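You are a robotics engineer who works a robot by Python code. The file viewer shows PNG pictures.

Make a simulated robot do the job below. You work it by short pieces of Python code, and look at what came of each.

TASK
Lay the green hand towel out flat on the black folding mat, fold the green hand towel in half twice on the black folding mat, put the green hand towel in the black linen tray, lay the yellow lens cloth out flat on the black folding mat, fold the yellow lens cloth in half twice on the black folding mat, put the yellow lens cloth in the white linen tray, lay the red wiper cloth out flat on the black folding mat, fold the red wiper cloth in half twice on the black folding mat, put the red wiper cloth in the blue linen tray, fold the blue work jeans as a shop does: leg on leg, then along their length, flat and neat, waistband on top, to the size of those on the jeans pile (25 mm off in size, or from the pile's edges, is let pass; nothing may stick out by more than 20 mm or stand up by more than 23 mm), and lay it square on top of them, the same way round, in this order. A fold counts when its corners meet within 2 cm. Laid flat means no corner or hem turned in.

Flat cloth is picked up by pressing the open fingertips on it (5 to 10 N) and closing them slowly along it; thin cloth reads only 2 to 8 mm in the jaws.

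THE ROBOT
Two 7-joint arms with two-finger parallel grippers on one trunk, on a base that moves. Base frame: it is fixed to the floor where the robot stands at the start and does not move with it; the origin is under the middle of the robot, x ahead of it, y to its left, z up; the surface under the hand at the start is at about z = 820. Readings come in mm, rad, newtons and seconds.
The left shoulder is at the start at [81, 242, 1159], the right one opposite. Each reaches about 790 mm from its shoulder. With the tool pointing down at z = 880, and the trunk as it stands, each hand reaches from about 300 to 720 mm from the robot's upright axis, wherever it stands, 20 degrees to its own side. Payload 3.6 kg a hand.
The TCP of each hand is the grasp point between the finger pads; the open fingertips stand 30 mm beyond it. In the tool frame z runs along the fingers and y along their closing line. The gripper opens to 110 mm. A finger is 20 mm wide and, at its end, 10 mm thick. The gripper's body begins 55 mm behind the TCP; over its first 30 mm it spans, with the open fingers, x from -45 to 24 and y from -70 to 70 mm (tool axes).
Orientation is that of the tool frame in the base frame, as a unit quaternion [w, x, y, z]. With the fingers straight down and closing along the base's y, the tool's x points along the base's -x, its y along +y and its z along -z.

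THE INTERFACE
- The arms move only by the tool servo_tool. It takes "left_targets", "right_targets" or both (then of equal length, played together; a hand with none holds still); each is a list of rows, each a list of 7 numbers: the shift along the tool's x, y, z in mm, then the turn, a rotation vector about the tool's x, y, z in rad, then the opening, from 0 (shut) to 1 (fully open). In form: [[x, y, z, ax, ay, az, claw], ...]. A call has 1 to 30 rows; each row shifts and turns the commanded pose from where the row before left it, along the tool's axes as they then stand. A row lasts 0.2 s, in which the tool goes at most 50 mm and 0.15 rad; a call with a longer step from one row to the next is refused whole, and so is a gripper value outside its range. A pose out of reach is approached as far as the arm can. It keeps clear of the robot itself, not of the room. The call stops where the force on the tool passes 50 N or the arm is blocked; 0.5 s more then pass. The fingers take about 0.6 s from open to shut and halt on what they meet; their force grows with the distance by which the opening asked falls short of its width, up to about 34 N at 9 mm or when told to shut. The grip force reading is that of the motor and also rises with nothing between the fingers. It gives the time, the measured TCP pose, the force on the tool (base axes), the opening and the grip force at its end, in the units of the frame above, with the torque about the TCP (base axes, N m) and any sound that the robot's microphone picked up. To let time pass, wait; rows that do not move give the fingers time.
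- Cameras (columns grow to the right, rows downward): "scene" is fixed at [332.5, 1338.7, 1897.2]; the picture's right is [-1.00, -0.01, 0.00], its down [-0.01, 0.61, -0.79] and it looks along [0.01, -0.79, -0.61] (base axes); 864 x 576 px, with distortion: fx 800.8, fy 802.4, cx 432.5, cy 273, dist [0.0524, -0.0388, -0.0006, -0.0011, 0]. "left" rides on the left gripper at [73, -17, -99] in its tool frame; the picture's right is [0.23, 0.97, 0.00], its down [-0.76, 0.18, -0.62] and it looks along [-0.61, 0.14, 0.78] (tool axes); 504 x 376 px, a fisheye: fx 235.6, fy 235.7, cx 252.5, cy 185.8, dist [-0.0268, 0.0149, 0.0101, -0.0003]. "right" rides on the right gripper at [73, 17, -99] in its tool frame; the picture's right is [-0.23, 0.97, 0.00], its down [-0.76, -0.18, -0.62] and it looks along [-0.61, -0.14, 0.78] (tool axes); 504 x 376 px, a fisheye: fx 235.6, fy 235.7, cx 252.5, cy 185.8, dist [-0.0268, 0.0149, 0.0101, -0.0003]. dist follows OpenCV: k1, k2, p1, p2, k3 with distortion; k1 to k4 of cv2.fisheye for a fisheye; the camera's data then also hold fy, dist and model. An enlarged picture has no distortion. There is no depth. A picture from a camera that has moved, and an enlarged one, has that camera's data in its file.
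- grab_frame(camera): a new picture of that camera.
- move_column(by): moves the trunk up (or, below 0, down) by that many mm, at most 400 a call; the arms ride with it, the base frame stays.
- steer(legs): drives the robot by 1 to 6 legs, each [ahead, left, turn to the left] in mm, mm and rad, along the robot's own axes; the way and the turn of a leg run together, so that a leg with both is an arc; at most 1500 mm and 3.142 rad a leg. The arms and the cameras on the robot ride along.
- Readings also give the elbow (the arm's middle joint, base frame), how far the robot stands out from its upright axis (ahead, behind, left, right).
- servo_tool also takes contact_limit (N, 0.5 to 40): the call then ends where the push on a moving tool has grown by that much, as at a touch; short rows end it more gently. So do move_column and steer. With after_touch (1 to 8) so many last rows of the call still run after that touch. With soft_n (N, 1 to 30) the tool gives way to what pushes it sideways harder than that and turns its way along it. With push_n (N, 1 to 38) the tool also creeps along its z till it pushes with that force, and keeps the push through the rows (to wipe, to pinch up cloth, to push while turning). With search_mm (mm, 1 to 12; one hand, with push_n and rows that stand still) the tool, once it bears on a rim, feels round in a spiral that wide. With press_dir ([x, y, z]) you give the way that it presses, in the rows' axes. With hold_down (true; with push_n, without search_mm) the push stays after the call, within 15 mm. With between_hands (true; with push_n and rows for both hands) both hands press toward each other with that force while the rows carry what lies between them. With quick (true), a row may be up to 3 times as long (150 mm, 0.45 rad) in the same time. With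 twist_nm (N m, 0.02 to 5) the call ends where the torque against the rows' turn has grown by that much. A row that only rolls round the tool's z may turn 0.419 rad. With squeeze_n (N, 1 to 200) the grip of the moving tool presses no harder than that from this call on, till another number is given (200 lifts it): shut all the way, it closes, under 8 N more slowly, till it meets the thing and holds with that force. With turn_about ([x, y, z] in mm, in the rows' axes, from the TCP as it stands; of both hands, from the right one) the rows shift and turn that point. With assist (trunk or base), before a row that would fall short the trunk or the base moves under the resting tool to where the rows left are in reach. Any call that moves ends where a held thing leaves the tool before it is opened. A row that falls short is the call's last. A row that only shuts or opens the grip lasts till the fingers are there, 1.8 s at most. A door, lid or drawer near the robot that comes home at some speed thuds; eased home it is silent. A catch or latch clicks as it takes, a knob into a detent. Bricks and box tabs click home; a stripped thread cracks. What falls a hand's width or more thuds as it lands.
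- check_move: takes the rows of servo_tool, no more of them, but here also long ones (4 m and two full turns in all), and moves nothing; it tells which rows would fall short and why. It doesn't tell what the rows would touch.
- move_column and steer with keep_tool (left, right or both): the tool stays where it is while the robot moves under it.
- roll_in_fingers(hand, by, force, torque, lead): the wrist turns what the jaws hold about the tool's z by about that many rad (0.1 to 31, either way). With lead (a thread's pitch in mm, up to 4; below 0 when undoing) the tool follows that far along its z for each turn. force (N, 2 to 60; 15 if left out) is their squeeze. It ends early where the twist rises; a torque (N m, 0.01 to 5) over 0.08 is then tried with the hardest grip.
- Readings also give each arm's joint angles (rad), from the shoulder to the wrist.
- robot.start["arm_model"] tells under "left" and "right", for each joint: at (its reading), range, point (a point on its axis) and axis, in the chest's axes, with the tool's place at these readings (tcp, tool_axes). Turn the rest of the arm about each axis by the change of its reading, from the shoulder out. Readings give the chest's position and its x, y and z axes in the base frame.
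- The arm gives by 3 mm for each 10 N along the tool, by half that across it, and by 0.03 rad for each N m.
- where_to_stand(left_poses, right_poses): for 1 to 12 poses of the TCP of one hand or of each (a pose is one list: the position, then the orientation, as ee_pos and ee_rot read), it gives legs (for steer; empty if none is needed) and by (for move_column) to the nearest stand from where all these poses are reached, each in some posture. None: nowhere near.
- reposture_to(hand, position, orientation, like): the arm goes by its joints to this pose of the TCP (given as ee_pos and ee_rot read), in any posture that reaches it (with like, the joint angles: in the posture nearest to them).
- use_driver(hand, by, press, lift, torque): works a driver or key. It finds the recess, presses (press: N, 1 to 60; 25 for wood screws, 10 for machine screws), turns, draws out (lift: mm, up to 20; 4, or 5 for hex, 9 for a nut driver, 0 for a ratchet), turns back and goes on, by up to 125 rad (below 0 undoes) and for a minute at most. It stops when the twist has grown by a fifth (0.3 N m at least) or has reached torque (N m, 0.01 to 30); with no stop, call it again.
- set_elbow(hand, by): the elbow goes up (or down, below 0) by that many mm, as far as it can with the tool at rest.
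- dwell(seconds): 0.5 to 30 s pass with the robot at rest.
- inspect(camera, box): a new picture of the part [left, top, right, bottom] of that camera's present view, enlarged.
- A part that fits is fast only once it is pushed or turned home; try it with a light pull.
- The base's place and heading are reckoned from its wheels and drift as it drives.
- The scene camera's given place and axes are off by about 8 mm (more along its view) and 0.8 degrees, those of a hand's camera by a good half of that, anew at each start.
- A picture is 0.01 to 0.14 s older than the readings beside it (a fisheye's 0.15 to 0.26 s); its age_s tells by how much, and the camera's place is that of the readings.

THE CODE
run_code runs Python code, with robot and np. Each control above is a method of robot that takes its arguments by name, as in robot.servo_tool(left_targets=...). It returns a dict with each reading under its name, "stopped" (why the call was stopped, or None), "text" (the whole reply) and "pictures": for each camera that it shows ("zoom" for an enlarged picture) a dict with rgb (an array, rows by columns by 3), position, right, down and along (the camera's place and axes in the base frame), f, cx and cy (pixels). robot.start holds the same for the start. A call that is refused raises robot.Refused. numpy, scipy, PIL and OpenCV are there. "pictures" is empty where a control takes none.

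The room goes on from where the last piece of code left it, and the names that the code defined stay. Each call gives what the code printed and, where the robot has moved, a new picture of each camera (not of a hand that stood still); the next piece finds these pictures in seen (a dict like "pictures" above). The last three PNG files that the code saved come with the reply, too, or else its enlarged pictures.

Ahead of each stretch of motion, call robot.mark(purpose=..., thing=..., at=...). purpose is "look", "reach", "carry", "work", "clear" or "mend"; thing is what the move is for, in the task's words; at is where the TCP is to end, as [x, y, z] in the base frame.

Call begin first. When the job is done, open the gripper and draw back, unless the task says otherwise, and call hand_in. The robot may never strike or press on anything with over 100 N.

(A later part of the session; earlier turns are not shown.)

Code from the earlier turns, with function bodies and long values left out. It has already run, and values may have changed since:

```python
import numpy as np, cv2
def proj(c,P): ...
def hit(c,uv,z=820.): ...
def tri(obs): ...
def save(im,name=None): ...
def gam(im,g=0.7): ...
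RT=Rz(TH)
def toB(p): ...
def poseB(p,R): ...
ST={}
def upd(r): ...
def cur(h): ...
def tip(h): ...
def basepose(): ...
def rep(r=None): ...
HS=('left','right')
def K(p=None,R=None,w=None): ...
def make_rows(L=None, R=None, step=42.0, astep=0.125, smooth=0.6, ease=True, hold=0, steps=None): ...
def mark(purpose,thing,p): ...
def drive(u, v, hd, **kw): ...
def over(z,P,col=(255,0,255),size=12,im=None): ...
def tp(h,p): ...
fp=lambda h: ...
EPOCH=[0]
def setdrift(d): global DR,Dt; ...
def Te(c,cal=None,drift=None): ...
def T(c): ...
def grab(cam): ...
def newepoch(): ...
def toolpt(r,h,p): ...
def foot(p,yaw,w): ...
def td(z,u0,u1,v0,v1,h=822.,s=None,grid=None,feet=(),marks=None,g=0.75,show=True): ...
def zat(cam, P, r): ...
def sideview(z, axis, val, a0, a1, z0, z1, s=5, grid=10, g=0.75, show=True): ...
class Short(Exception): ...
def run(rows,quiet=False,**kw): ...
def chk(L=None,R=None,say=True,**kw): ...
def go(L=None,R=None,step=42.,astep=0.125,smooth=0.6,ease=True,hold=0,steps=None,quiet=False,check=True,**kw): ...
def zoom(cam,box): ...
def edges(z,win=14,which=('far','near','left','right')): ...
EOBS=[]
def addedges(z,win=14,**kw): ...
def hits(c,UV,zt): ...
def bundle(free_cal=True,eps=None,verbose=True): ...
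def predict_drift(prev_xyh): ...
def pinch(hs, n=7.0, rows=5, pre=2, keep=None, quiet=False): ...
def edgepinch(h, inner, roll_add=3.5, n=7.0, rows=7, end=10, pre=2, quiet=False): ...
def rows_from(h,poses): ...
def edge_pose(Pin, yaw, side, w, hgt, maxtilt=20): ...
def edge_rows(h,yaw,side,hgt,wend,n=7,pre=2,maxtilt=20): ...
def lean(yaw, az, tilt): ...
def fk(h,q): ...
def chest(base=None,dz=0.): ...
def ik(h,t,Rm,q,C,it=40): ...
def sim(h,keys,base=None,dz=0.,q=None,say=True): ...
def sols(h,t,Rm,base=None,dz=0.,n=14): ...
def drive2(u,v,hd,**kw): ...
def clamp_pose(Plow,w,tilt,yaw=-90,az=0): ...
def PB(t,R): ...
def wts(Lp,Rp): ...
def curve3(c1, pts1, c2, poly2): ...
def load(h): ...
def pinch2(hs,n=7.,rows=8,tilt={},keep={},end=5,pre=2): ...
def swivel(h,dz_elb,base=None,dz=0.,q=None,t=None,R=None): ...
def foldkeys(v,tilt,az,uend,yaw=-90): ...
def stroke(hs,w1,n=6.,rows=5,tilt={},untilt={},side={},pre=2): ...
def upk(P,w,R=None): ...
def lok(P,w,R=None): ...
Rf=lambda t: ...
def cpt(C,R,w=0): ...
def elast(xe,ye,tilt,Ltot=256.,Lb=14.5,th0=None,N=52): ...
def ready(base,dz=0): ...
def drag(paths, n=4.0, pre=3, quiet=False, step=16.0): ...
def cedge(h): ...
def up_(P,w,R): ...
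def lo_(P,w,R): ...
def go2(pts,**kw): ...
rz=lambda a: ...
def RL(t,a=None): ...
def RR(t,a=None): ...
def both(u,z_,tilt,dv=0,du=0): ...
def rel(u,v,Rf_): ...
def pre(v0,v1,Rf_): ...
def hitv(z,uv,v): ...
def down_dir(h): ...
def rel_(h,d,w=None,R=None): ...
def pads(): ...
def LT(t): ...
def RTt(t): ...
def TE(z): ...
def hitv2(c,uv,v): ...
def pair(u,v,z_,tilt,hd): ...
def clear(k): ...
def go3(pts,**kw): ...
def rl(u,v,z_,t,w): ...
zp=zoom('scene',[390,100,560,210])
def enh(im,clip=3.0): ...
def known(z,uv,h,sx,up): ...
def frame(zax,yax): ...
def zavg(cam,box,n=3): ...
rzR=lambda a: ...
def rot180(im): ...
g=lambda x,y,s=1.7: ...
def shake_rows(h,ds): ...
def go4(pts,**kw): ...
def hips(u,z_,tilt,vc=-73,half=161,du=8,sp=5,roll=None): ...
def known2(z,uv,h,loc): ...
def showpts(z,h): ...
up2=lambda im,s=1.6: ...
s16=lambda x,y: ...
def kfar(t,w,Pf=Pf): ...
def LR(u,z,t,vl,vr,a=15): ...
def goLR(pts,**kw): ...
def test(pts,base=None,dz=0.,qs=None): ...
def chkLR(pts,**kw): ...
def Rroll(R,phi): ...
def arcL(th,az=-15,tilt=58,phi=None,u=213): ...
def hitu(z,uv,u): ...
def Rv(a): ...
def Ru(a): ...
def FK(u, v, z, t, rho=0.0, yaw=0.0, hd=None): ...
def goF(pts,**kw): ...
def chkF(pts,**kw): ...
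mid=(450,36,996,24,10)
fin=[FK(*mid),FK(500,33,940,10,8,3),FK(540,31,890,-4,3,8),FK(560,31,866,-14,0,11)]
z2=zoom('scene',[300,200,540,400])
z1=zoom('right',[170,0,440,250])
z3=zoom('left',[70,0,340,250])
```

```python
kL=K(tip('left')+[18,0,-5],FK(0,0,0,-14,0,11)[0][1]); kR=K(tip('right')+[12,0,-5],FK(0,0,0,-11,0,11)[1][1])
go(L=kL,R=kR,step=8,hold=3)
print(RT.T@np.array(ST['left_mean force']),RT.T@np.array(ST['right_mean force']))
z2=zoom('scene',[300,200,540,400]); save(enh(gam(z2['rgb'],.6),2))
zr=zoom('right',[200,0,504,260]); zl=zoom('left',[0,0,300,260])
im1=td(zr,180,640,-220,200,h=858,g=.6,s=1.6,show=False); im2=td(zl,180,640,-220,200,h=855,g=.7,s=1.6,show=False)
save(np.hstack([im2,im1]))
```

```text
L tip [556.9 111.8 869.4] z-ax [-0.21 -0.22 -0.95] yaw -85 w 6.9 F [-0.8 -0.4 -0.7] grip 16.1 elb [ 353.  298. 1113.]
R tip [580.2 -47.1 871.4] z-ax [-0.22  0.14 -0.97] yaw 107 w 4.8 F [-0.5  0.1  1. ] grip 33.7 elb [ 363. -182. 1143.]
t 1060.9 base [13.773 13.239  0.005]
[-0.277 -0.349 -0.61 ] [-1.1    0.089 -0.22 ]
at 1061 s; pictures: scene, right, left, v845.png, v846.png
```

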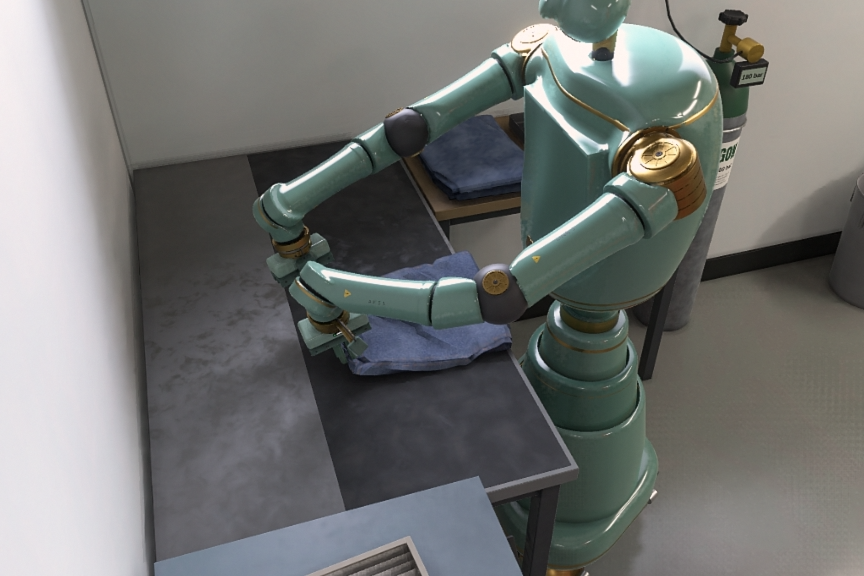

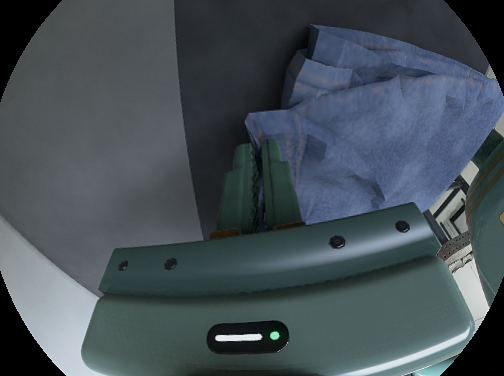

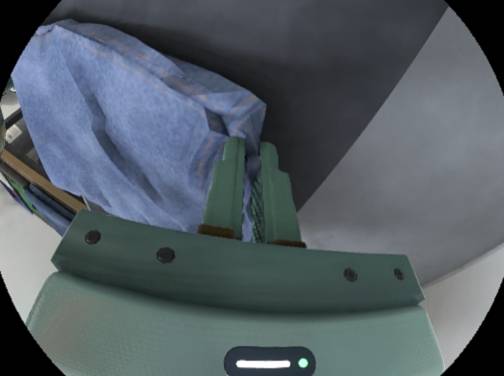

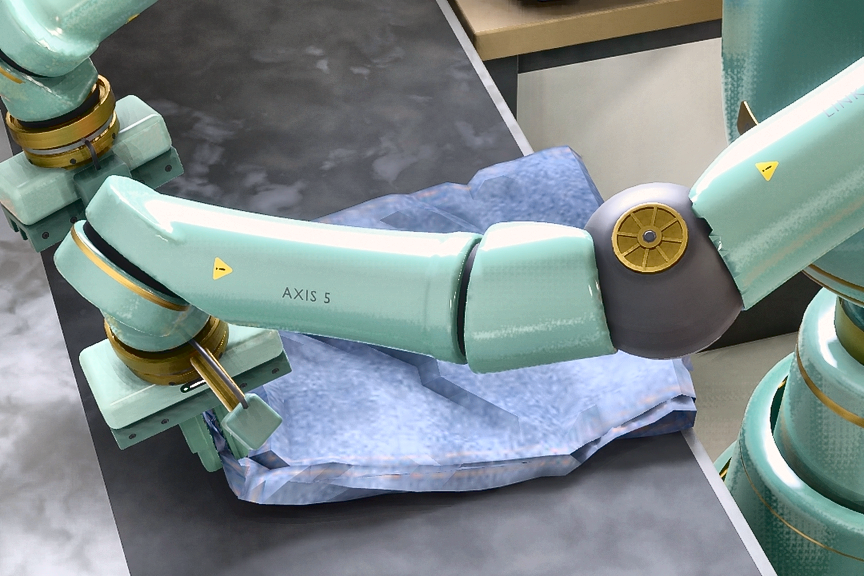

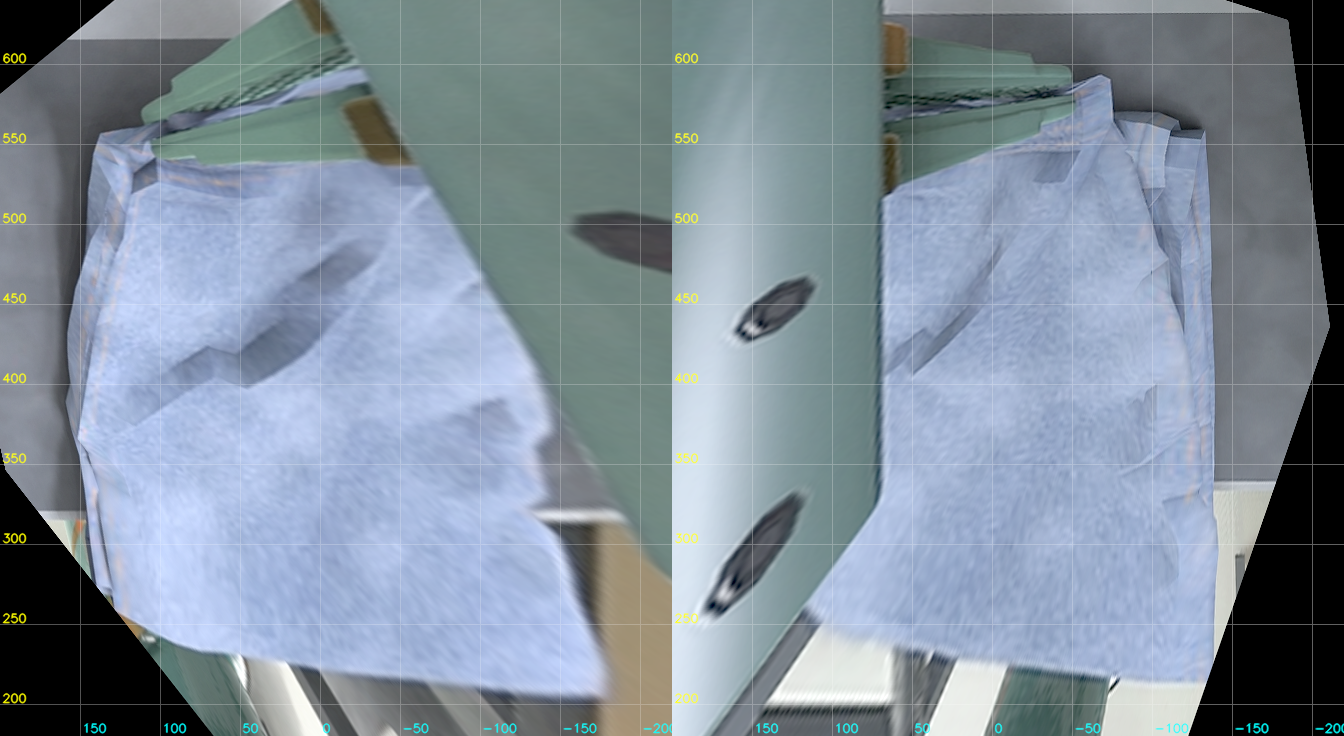

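```python
pl,pr=tip('left'),tip('right')
RLf=FK(0,0,0,-6,0,8)[0][1]; RRf=FK(0,0,0,-2,0,8)[1][1]
RLg=FK(0,0,0,6,0,4)[0][1]; RRg=FK(0,0,0,8,0,4)[1][1]
mark('clear','blue work jeans',pl+[40,0,100])
kL=[K(pl+[6,0,0],None,22),K(pl+[26,0,-1],RLf,26),K(pl+[50,0,2],RLg,26),K(pl+[45,10,50],RLg,26),K((470,150,1040),RL(10,0),30)]
kR=[K(pr+[5,0,0],RRf,22),K(pr+[20,0,-2],RRf,26),K(pr+[40,0,2],RRg,26),K(pr+[35,-10,50],RRg,26),K((470,-110,1040),RR(10,0),30)]
go(L=kL,R=kR,steps=[10,12,14,28,40],smooth=0.4,hold=1)
z2=zoom('scene',[300,200,540,400]); save(enh(gam(z2['rgb'],.6),2))
zr=zoom('right',[100,0,504,260]); zl=zoom('left',[0,0,404,260])
im1=td(zr,180,640,-220,200,h=855,g=.6,s=1.6,show=False); im2=td(zl,180,640,-220,200,h=855,g=.7,s=1.6,show=False)
save(np.hstack([im2,im1]))
```

```text
L tip [ 471.1  147.8 1040.1] z-ax [ 0.17  0.01 -0.98] yaw -90 w 30.0 F [-0.2 -0.9  0. ] grip 0.0 elb [ 332.  418. 1214.]
R tip [ 469.7 -110.7 1036.5] z-ax [ 0.18 -0.   -0.98] yaw 90 w 30.2 F [1.  0.9 0.1] grip 0.1 elb [ 340. -381. 1211.]
t 1064.3 base [13.773 13.239  0.005]
at 1064 s; pictures: scene, right, left, v847.png, v848.png
```

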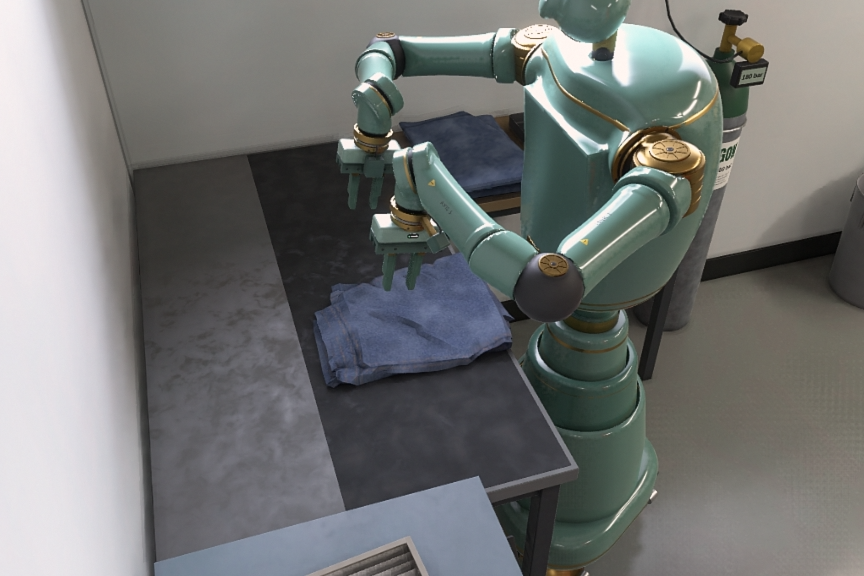

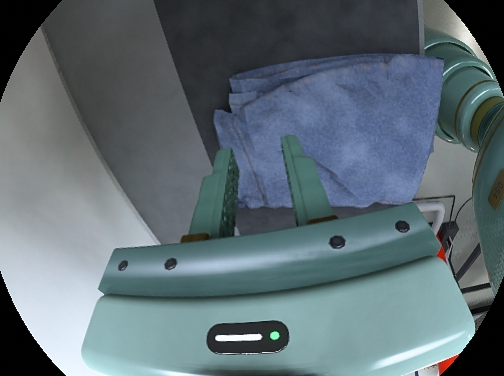

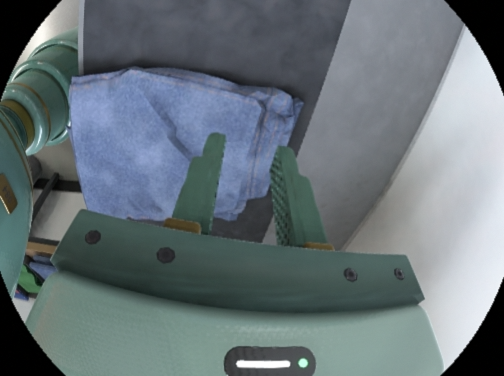

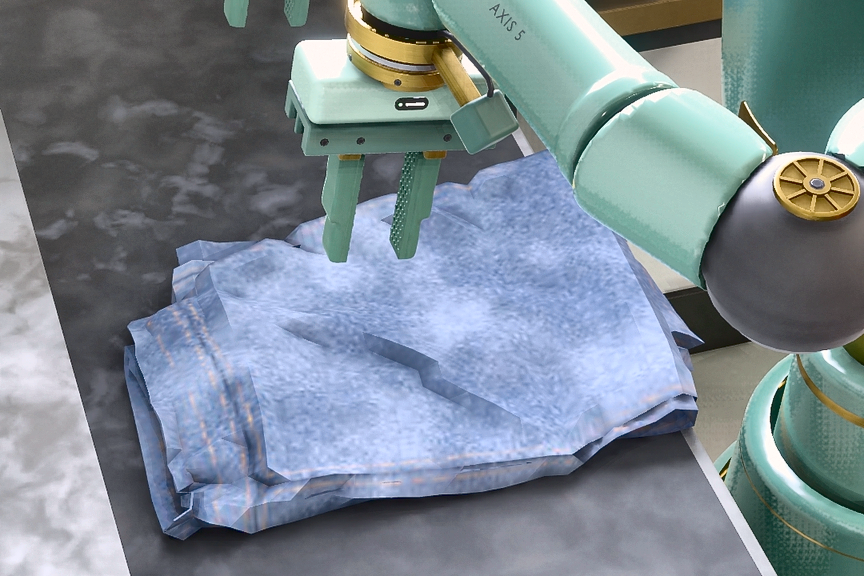

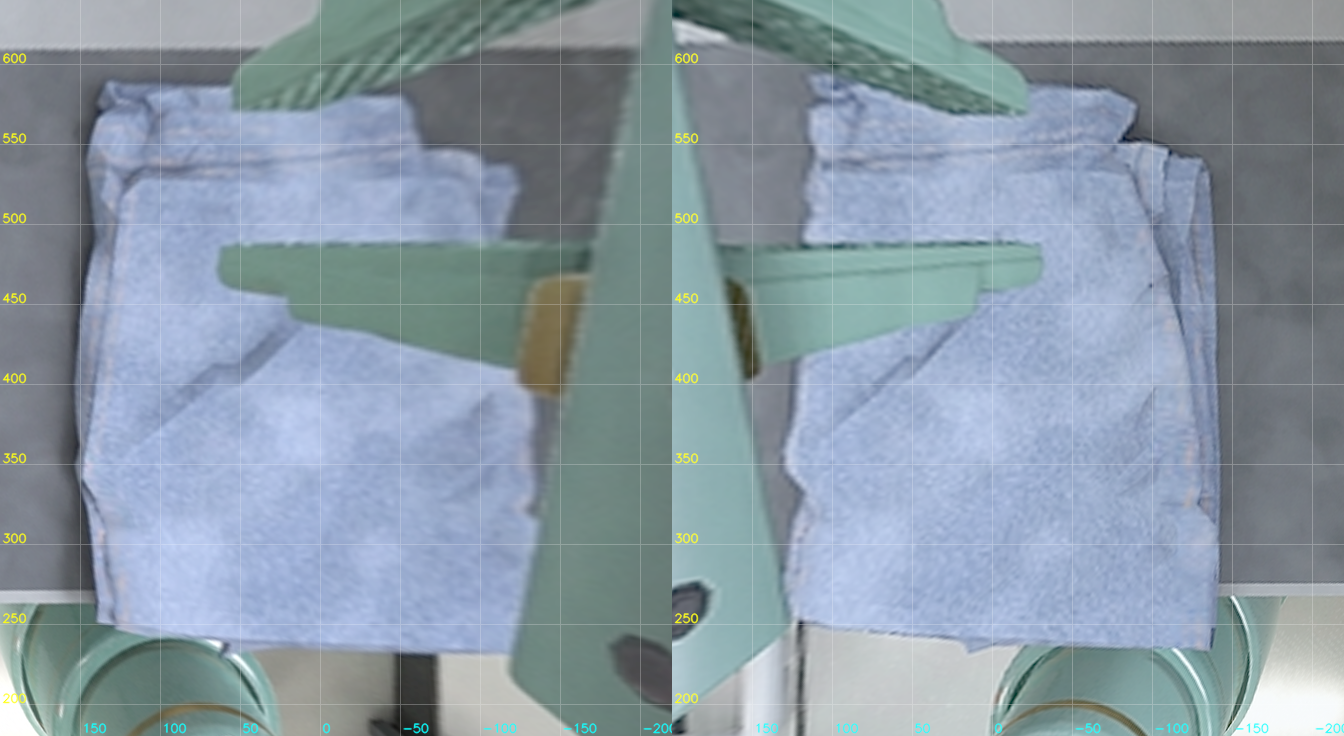

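```python
zL=zoom('left',[40,0,400,260]); zR=zoom('right',[130,0,490,260]); zS=zoom('scene',[300,230,530,400])
print(addedges(zL),addedges(zR))
def known_tips(z,h):
    c_=T(z); p,R=cur(h); w=ST[h+'_width']
    return [proj(c_,p+R@np.array([x,s*w/2,30])).round(0) for s in (-1,1) for x in (10,-10)]
print(known_tips(z2,'left'))
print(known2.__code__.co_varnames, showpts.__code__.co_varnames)
save(enh(gam(zL['rgb'],.8),1.5)); save(enh(gam(zR['rgb'],.7),1.5)); save(enh(gam(zS['rgb'],.6),1.5))
```

```text
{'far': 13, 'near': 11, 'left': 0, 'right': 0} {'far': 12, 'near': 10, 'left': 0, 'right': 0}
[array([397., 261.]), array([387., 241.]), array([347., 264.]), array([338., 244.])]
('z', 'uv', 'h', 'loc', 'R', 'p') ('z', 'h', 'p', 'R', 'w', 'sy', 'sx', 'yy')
at 1064 s; pictures: v849.png, v850.png, v851.png
```

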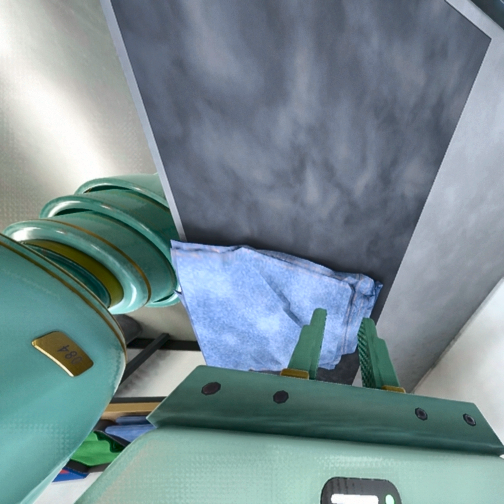

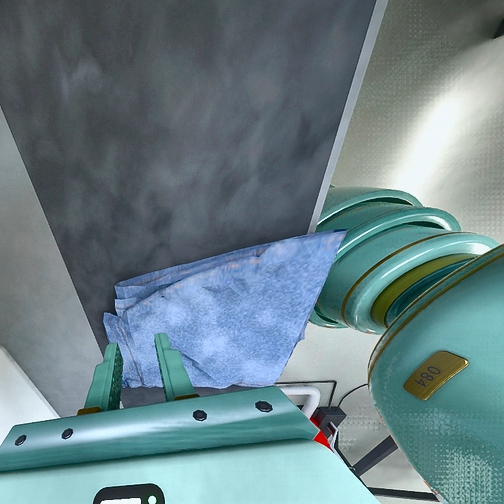

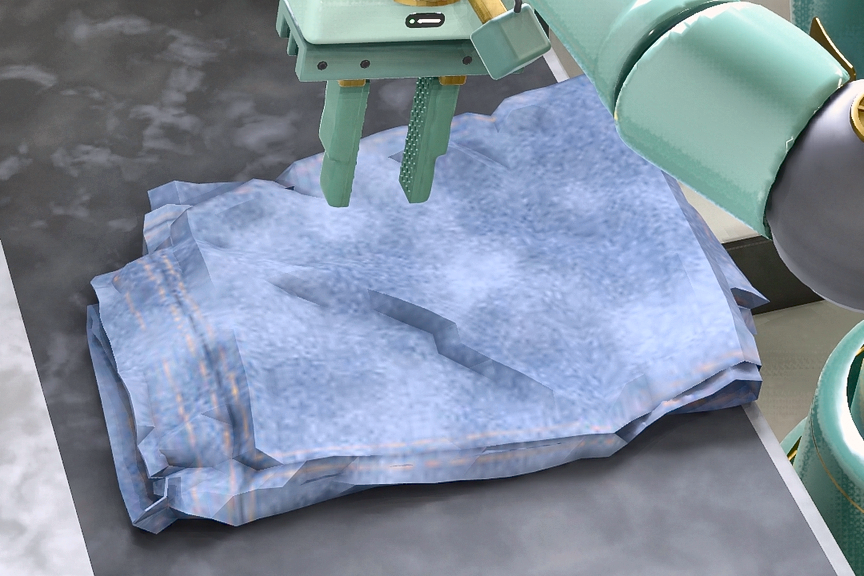

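```python
_=bundle(free_cal=False,eps=[EPOCH[0]])
zLa=zoom('left',[215,60,325,170]); zLb=zoom('left',[50,40,170,160]); zRa=zoom('right',[190,45,300,155]); zRb=zoom('right',[345,30,465,150])
save(np.hstack([enh(gam(zLb['rgb'],.8),1.5),enh(gam(zLa['rgb'],.8),1.5)])); save(np.hstack([enh(gam(zRa['rgb'],.7),1.5),enh(gam(zRb['rgb'],.7),1.5)]))
```

```text
{15: array([-2.622, 35.954, -0.044])} max res 0.59 rms 0.29
at 1064 s; pictures: v852.png, v853.png
```

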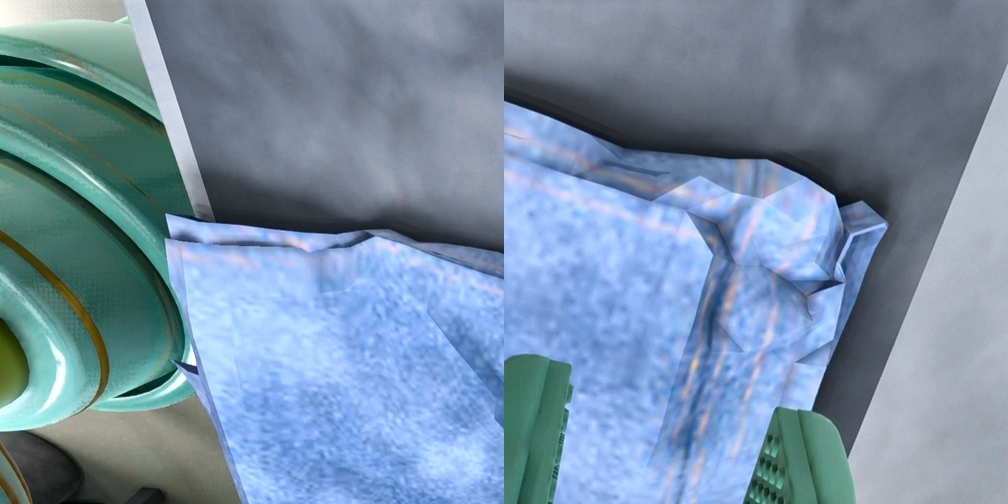

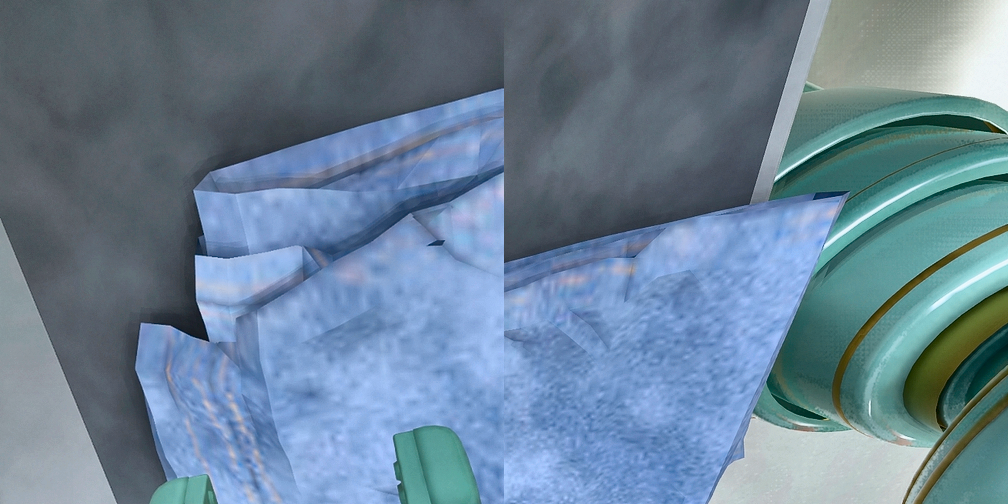

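```python
S_=T(zS)
def t2(nm,a,zb,b): 
    P,res=tri([(S_,a),(T(zb),b)]); print(nm,P.round(0),np.round(res,1))
t2('near inseam corner A',(760,402),zLb,(166,213))
t2('near inseam corner B',(760,365),zLb,(165,239))
t2('hem B corner',(769,301),zLb,(175,361))
t2('crotch',(617,430),zLb,(375,236))
t2('waist centre corner',(133,524),zLa,(887-504,225))
t2('waist centre 2',(155,534),zLa,(863-504,200))
t2('fold low',(237,526),zLa,(768-504,159))
t2('top edge at waistband',(254,447),zLa,(712-504,255))
t2('hip corner',(95,277),zRa,(141,323))
t2('hip corner2',(91,282),zRa,(136,368))
t2('B bend corner',(147,191),zRa,(194,190))
t2('A bend corner',(143,216),zRa,(195,256))
t2('outseam kink',(277,186),zRa,(413,214))
print('near outseam corner',[hit(T(zRb),(850-504,192),h).round(0) for h in (830,840,850)])
print('mid fold',[hit(S_,(450,484),h).round(0) for h in (822,828)])
save(gam(zp['rgb'],.6)); td(zp,-110,260,-790,-330,h=866,g=.6)
```

```text
near inseam corner A [237. 129. 820.] [5.2 5.2]
near inseam corner B [237. 120. 837.] [1.2 1.2]
hem B corner [194.  33. 801.] [1. 1.]
crotch [332. 139. 830.] [1. 1.]
waist centre corner [604. 118. 822.] [2.6 2.6]
waist centre 2 [593. 124. 817.] [2.3 2.3]
fold low [550. 132. 818.] [2.6 2.6]
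top edge at waistband [531. 102. 843.] [1.8 1.8]
hip corner [583. -85. 824.] [2.1 2.1]
hip corner2 [588. -70. 833.] [2.1 2.1]
B bend corner [ 540. -133.  841.] [1.5 1.5]
A bend corner [ 547. -111.  841.] [1.3 1.3]
outseam kink [ 464. -110.  844.] [1.9 1.9]
near outseam corner [array([ 213., -134.,  830.]), array([ 219., -136.,  840.]), array([ 226., -138.,  850.])]
mid fold [array([430., 143., 822.]), array([432., 149., 828.])]
at 1064 s; pictures: v854.png, v855.png
```

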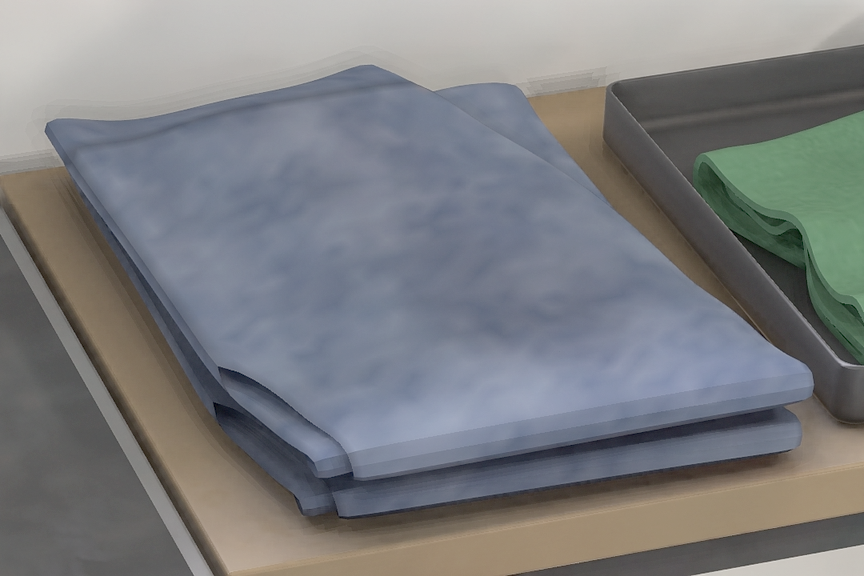

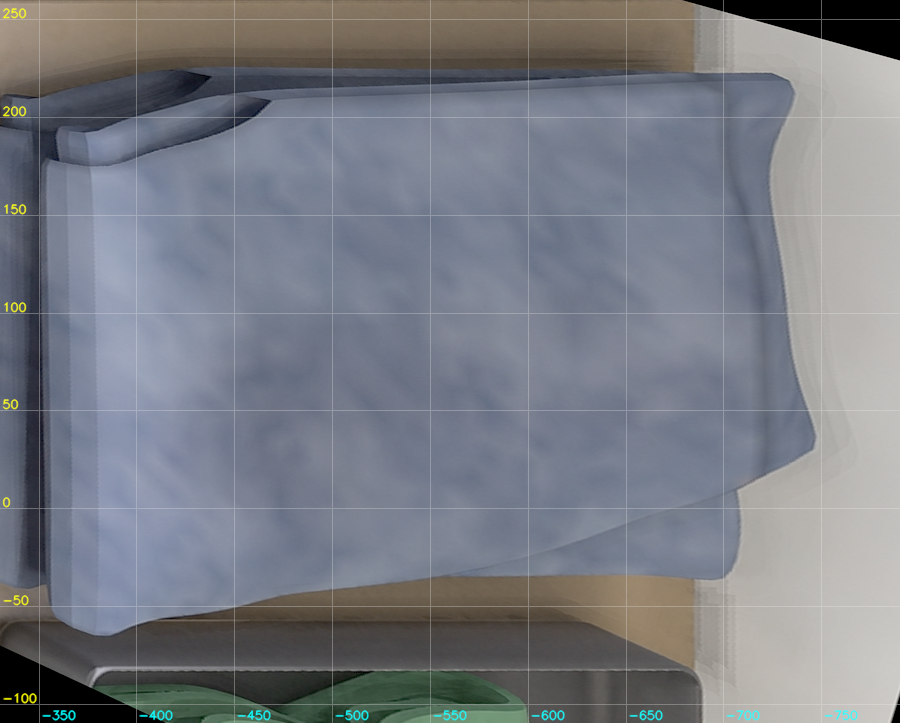

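```python
mark('reach','blue work jeans',(190,75,850))
drive2(-180,-18,0)
RLk=RL(60,12); RRk=RR(60,12)
go(L=[K((215,110,960),RL(40,10),70),K((172,78,850),RLk,90)],R=[K((215,-140,960),RR(40,10),70),K((172,-122,850),RRk,90)],step=40,hold=1)
zL=zoom('left',[130,20,400,290]); zR=zoom('right',[110,20,380,290]); zS=zoom('scene',[420,230,600,380])
save(enh(gam(zL['rgb'],.8),1.5)); save(enh(gam(zR['rgb'],.7),1.5)); save(enh(gam(zS['rgb'],.6),1.5))
```

```text
L tip [ 271.4  115.4 1040.2] z-ax [ 0.17  0.   -0.98] yaw -90 w 30.0 F [ 0.8 -0.2  0.7] grip 0.0 elb [ 136.  383. 1217.]
R tip [ 269.9 -144.5 1039.1] z-ax [ 0.18 -0.   -0.98] yaw 90 w 30.2 F [-0.4  0.4 -0.2] grip 0.1 elb [ 142. -413. 1209.]
t 1066.1 base [-187.799  -19.072   -0.003]
predicted base [-187.8    -19.065   -0.003]
L tip [173.2  78.2 850.9] z-ax [ 0.85 -0.18 -0.5 ] yaw -102 w 89.8 F [-0.8 -0.2  1.1] grip 0.0 elb [  28.  394. 1030.]
R tip [ 173.6 -119.7  849.2] z-ax [ 0.85  0.18 -0.5 ] yaw 102 w 90.1 F [0.2 0.  0.4] grip 0.0 elb [  28. -437. 1034.]
t 1068.8 base [-187.355  -19.024   -0.003]
at 1069 s; pictures: scene, right, left, v856.png, v857.png, v858.png
```

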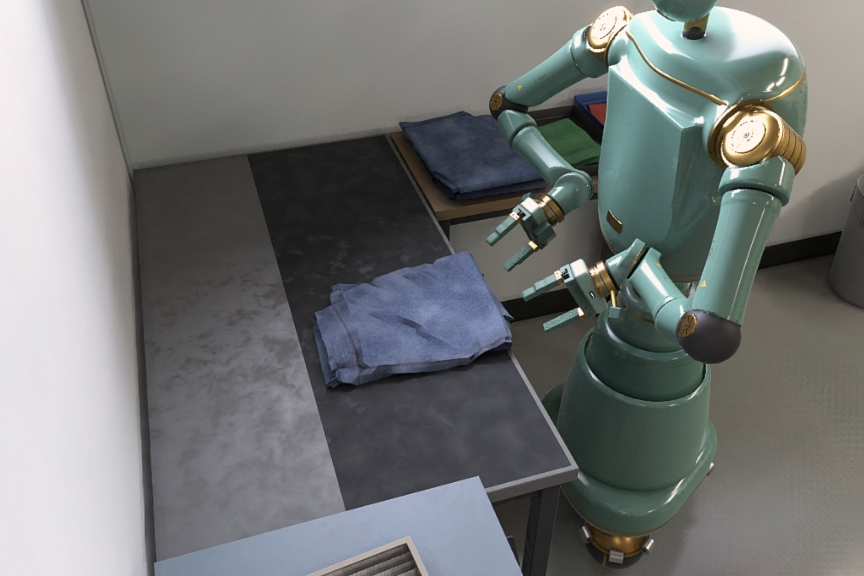

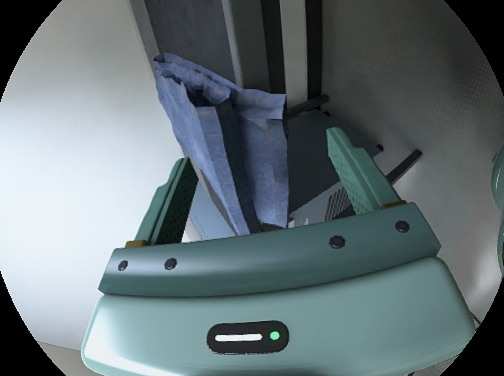

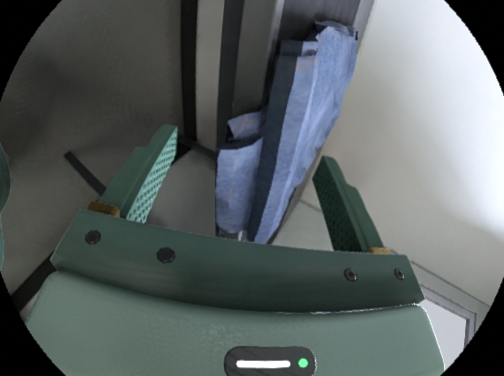

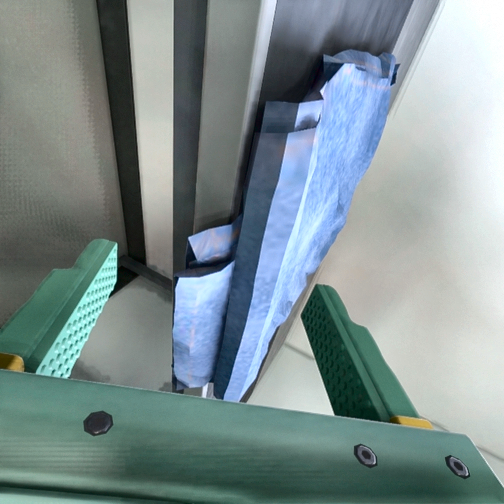

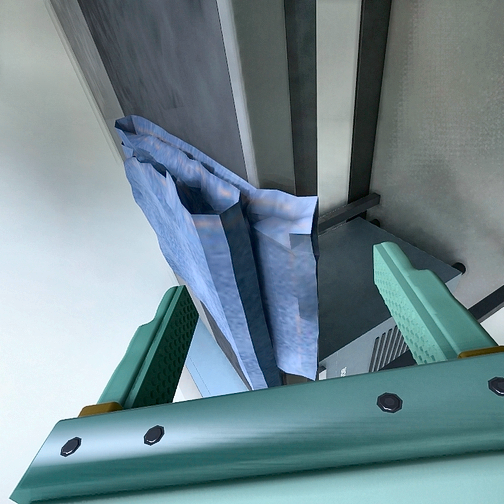

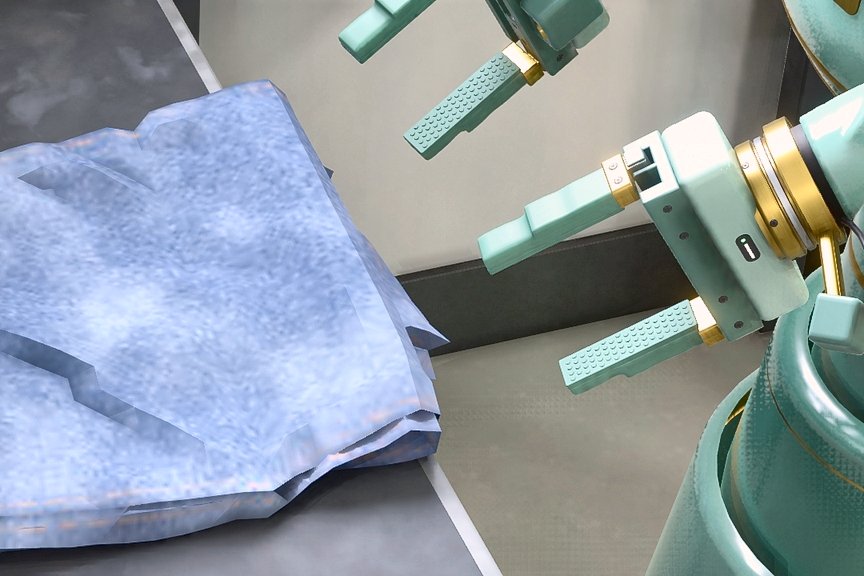

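```python
showpts(zS,'left'); showpts(zS,'right')
print(addedges(zat('left',[[260,100,821],[630,100,821],[260,400,821],[630,400,821]],10)),addedges(zat('right',[[260,-200,821],[630,-200,821],[260,-600,821],[630,-600,821]],10)))
zt=zat('scene',[tip('left'),tip('right')],45); save(gam(zt['rgb'],.7)); showpts(zt,'left'); showpts(zt,'right')
```

```text
left -1 [(-1, 0, [559.0, 355.0]), (-1, 9, [566.0, 365.0]), (1, 0, [567.0, 381.0]), (1, 9, [574.0, 391.0])]
left 1 [(-1, 0, [486.0, 247.0]), (-1, 9, [479.0, 235.0]), (1, 0, [494.0, 272.0]), (1, 9, [486.0, 261.0])]
right -1 [(-1, 0, [365.0, 61.0]), (-1, 9, [359.0, 52.0]), (1, 0, [345.0, 42.0]), (1, 9, [339.0, 33.0])]
right 1 [(-1, 0, [423.0, 148.0]), (-1, 9, [429.0, 157.0]), (1, 0, [404.0, 130.0]), (1, 9, [409.0, 138.0])]
{'far': 1, 'near': 4, 'left': 0, 'right': 0} {'far': 0, 'near': 9, 'left': 0, 'right': 0}
left -1 [(-1, 0, [613.0, 548.0]), (-1, 9, [626.0, 567.0]), (1, 0, [627.0, 594.0]), (1, 9, [640.0, 613.0])]
left 1 [(-1, 0, [482.0, 353.0]), (-1, 9, [468.0, 332.0]), (1, 0, [496.0, 398.0]), (1, 9, [482.0, 378.0])]
right -1 [(-1, 0, [263.0, 18.0]), (-1, 9, [252.0, 2.0]), (1, 0, [228.0, -15.0]), (1, 9, [217.0, -32.0])]
right 1 [(-1, 0, [368.0, 175.0]), (-1, 9, [378.0, 191.0]), (1, 0, [333.0, 142.0]), (1, 9, [343.0, 157.0])]
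at 1069 s; pictures: v859.png
```

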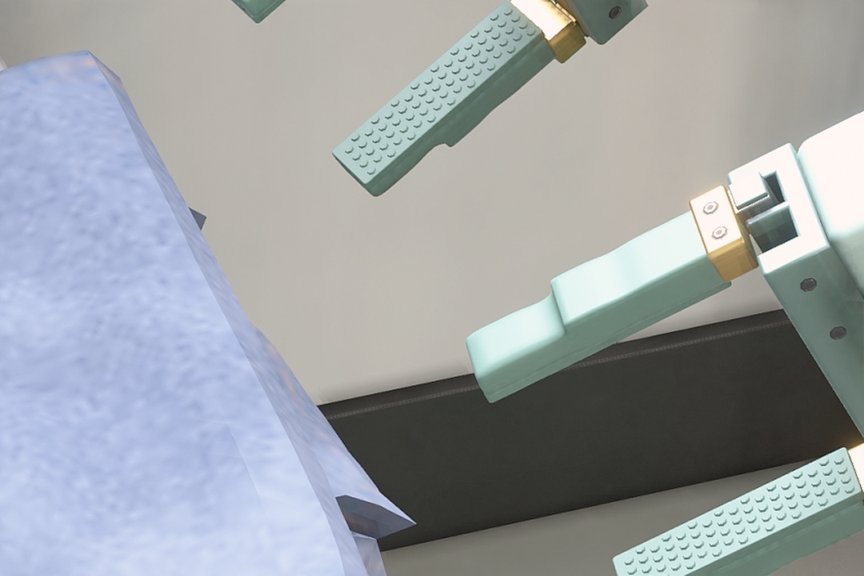

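```python
wl,wr=ST['left_width'],ST['right_width']
known2(zt,(490,403),'left',(10,wl/2,30)); known2(zt,(612,556),'left',(-10,-wl/2,30)); known2(zt,(332,153),'right',(10,wr/2,30))
_=bundle(free_cal=False,eps=[EPOCH[0]]); rep()
S_=T(zS)
t2('hem B inseam',(450,341),zL,(176,276))
t2('hem A inseam',(436,378),zL,(190,238))
t2('fold inseam corner top',(440,415),zL,(285,131))
t2('fold inseam corner low',(441,432),zL,(255,132))
t2('fold outseam corner',(268,80),zR,(191,213))
t2('fold outseam corner2',(284,95),zR,(220,213))
t2('hem outseam',(333,172),zR,(312,233))
for uv in [(318,196),(312,233),(317,300)]: print([hitv(zR,uv,v).round(0) for v in (-125,-115,-100,-60)])
```

```text
{16: array([-5.068, 38.977, -0.058])} max res 4.42 rms 1.86
L tip [172.5  79.6 850.9] z-ax [ 0.84 -0.19 -0.5 ] yaw -102 w 89.8 F [-0.8 -0.2  1.1] grip 0.0 elb [  32.  398. 1030.]
R tip [ 170.1 -118.3  849.2] z-ax [ 0.85  0.17 -0.5 ] yaw 102 w 90.1 F [0.2 0.  0.4] grip 0.0 elb [  20. -433. 1034.]
t 1068.8 base [-189.435  -12.621   -0.017]
hem B inseam [197.  40. 808.] [1. 1.]
hem A inseam [213.  60. 805.] [2.2 2.2]
fold inseam corner top [240. 124. 842.] [1.2 1.2]
fold inseam corner low [237. 121. 827.] [1.7 1.7]
fold outseam corner [ 239. -136.  865.] [1.8 1.8]
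fold outseam corner2 [ 229. -135.  852.] [1. 1.]
hem outseam [ 205. -114.  806.] [0. 0.]
[array([ 223., -125.,  788.]), array([ 239., -115.,  775.]), array([ 264., -100.,  757.]), array([329., -60., 707.])]
[array([ 191., -125.,  817.]), array([ 204., -115.,  807.]), array([ 223., -100.,  793.]), array([275., -60., 755.])]
[array([ 146., -125.,  847.]), array([ 155., -115.,  841.]), array([ 167., -100.,  832.]), array([201., -60., 807.])]
at 1069 s; pictures: none, as the robot has not moved
```

```python
del EOBS[-2:]
_=bundle(free_cal=False,eps=[EPOCH[0]]); rep()
zL2=zoom('left',[210,20,340,165]); zR2=zoom('right',[180,60,300,180])
save(np.hstack([enh(gam(zL2['rgb'],.7),2.5),enh(gam(zR2['rgb'],.6),2.5)]))
print('A inseam at edge',[hitu(zL,(241,217),u).round(0) for u in (240,245,250)])
print('A outseam at edge',[hitu(zR,(256,188),u).round(0) for u in (240,245,250)])
print('table edge L',[hitu(zL,uv,245).round(0) for uv in ((243,200),(262,0))],'R',[hitu(zR,uv,245).round(0) for uv in ((247,178),(232,0))])
sideview(zL,'u',236,-40,170,780,890,s=4,g=.7); sideview(zR,'u',232,-170,20,780,890,s=4,g=.6)
```

```text
{16: array([-1.695, 40.186, -0.047])} max res 1.39 rms 0.66
L tip [175.6  81.4 850.9] z-ax [ 0.85 -0.18 -0.5 ] yaw -102 w 89.8 F [-0.8 -0.2  1.1] grip 0.0 elb [  31.  398. 1030.]
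R tip [ 175.4 -116.4  849.2] z-ax [ 0.85  0.17 -0.5 ] yaw 102 w 90.1 F [0.2 0.  0.4] grip 0.0 elb [  29. -433. 1034.]
t 1068.8 base [-185.281  -14.715   -0.006]
A inseam at edge [array([240.,  74., 829.]), array([245.,  71., 826.]), array([250.,  68., 824.])]
A outseam at edge [array([ 240., -137.,  825.]), array([ 245., -134.,  823.]), array([ 250., -132.,  820.])]
table edge L [array([245.,  83., 826.]), array([245., 168., 818.])] R [array([ 245., -142.,  827.]), array([ 245., -215.,  820.])]
at 1069 s; pictures: v860.png, v861.png, v862.png
```

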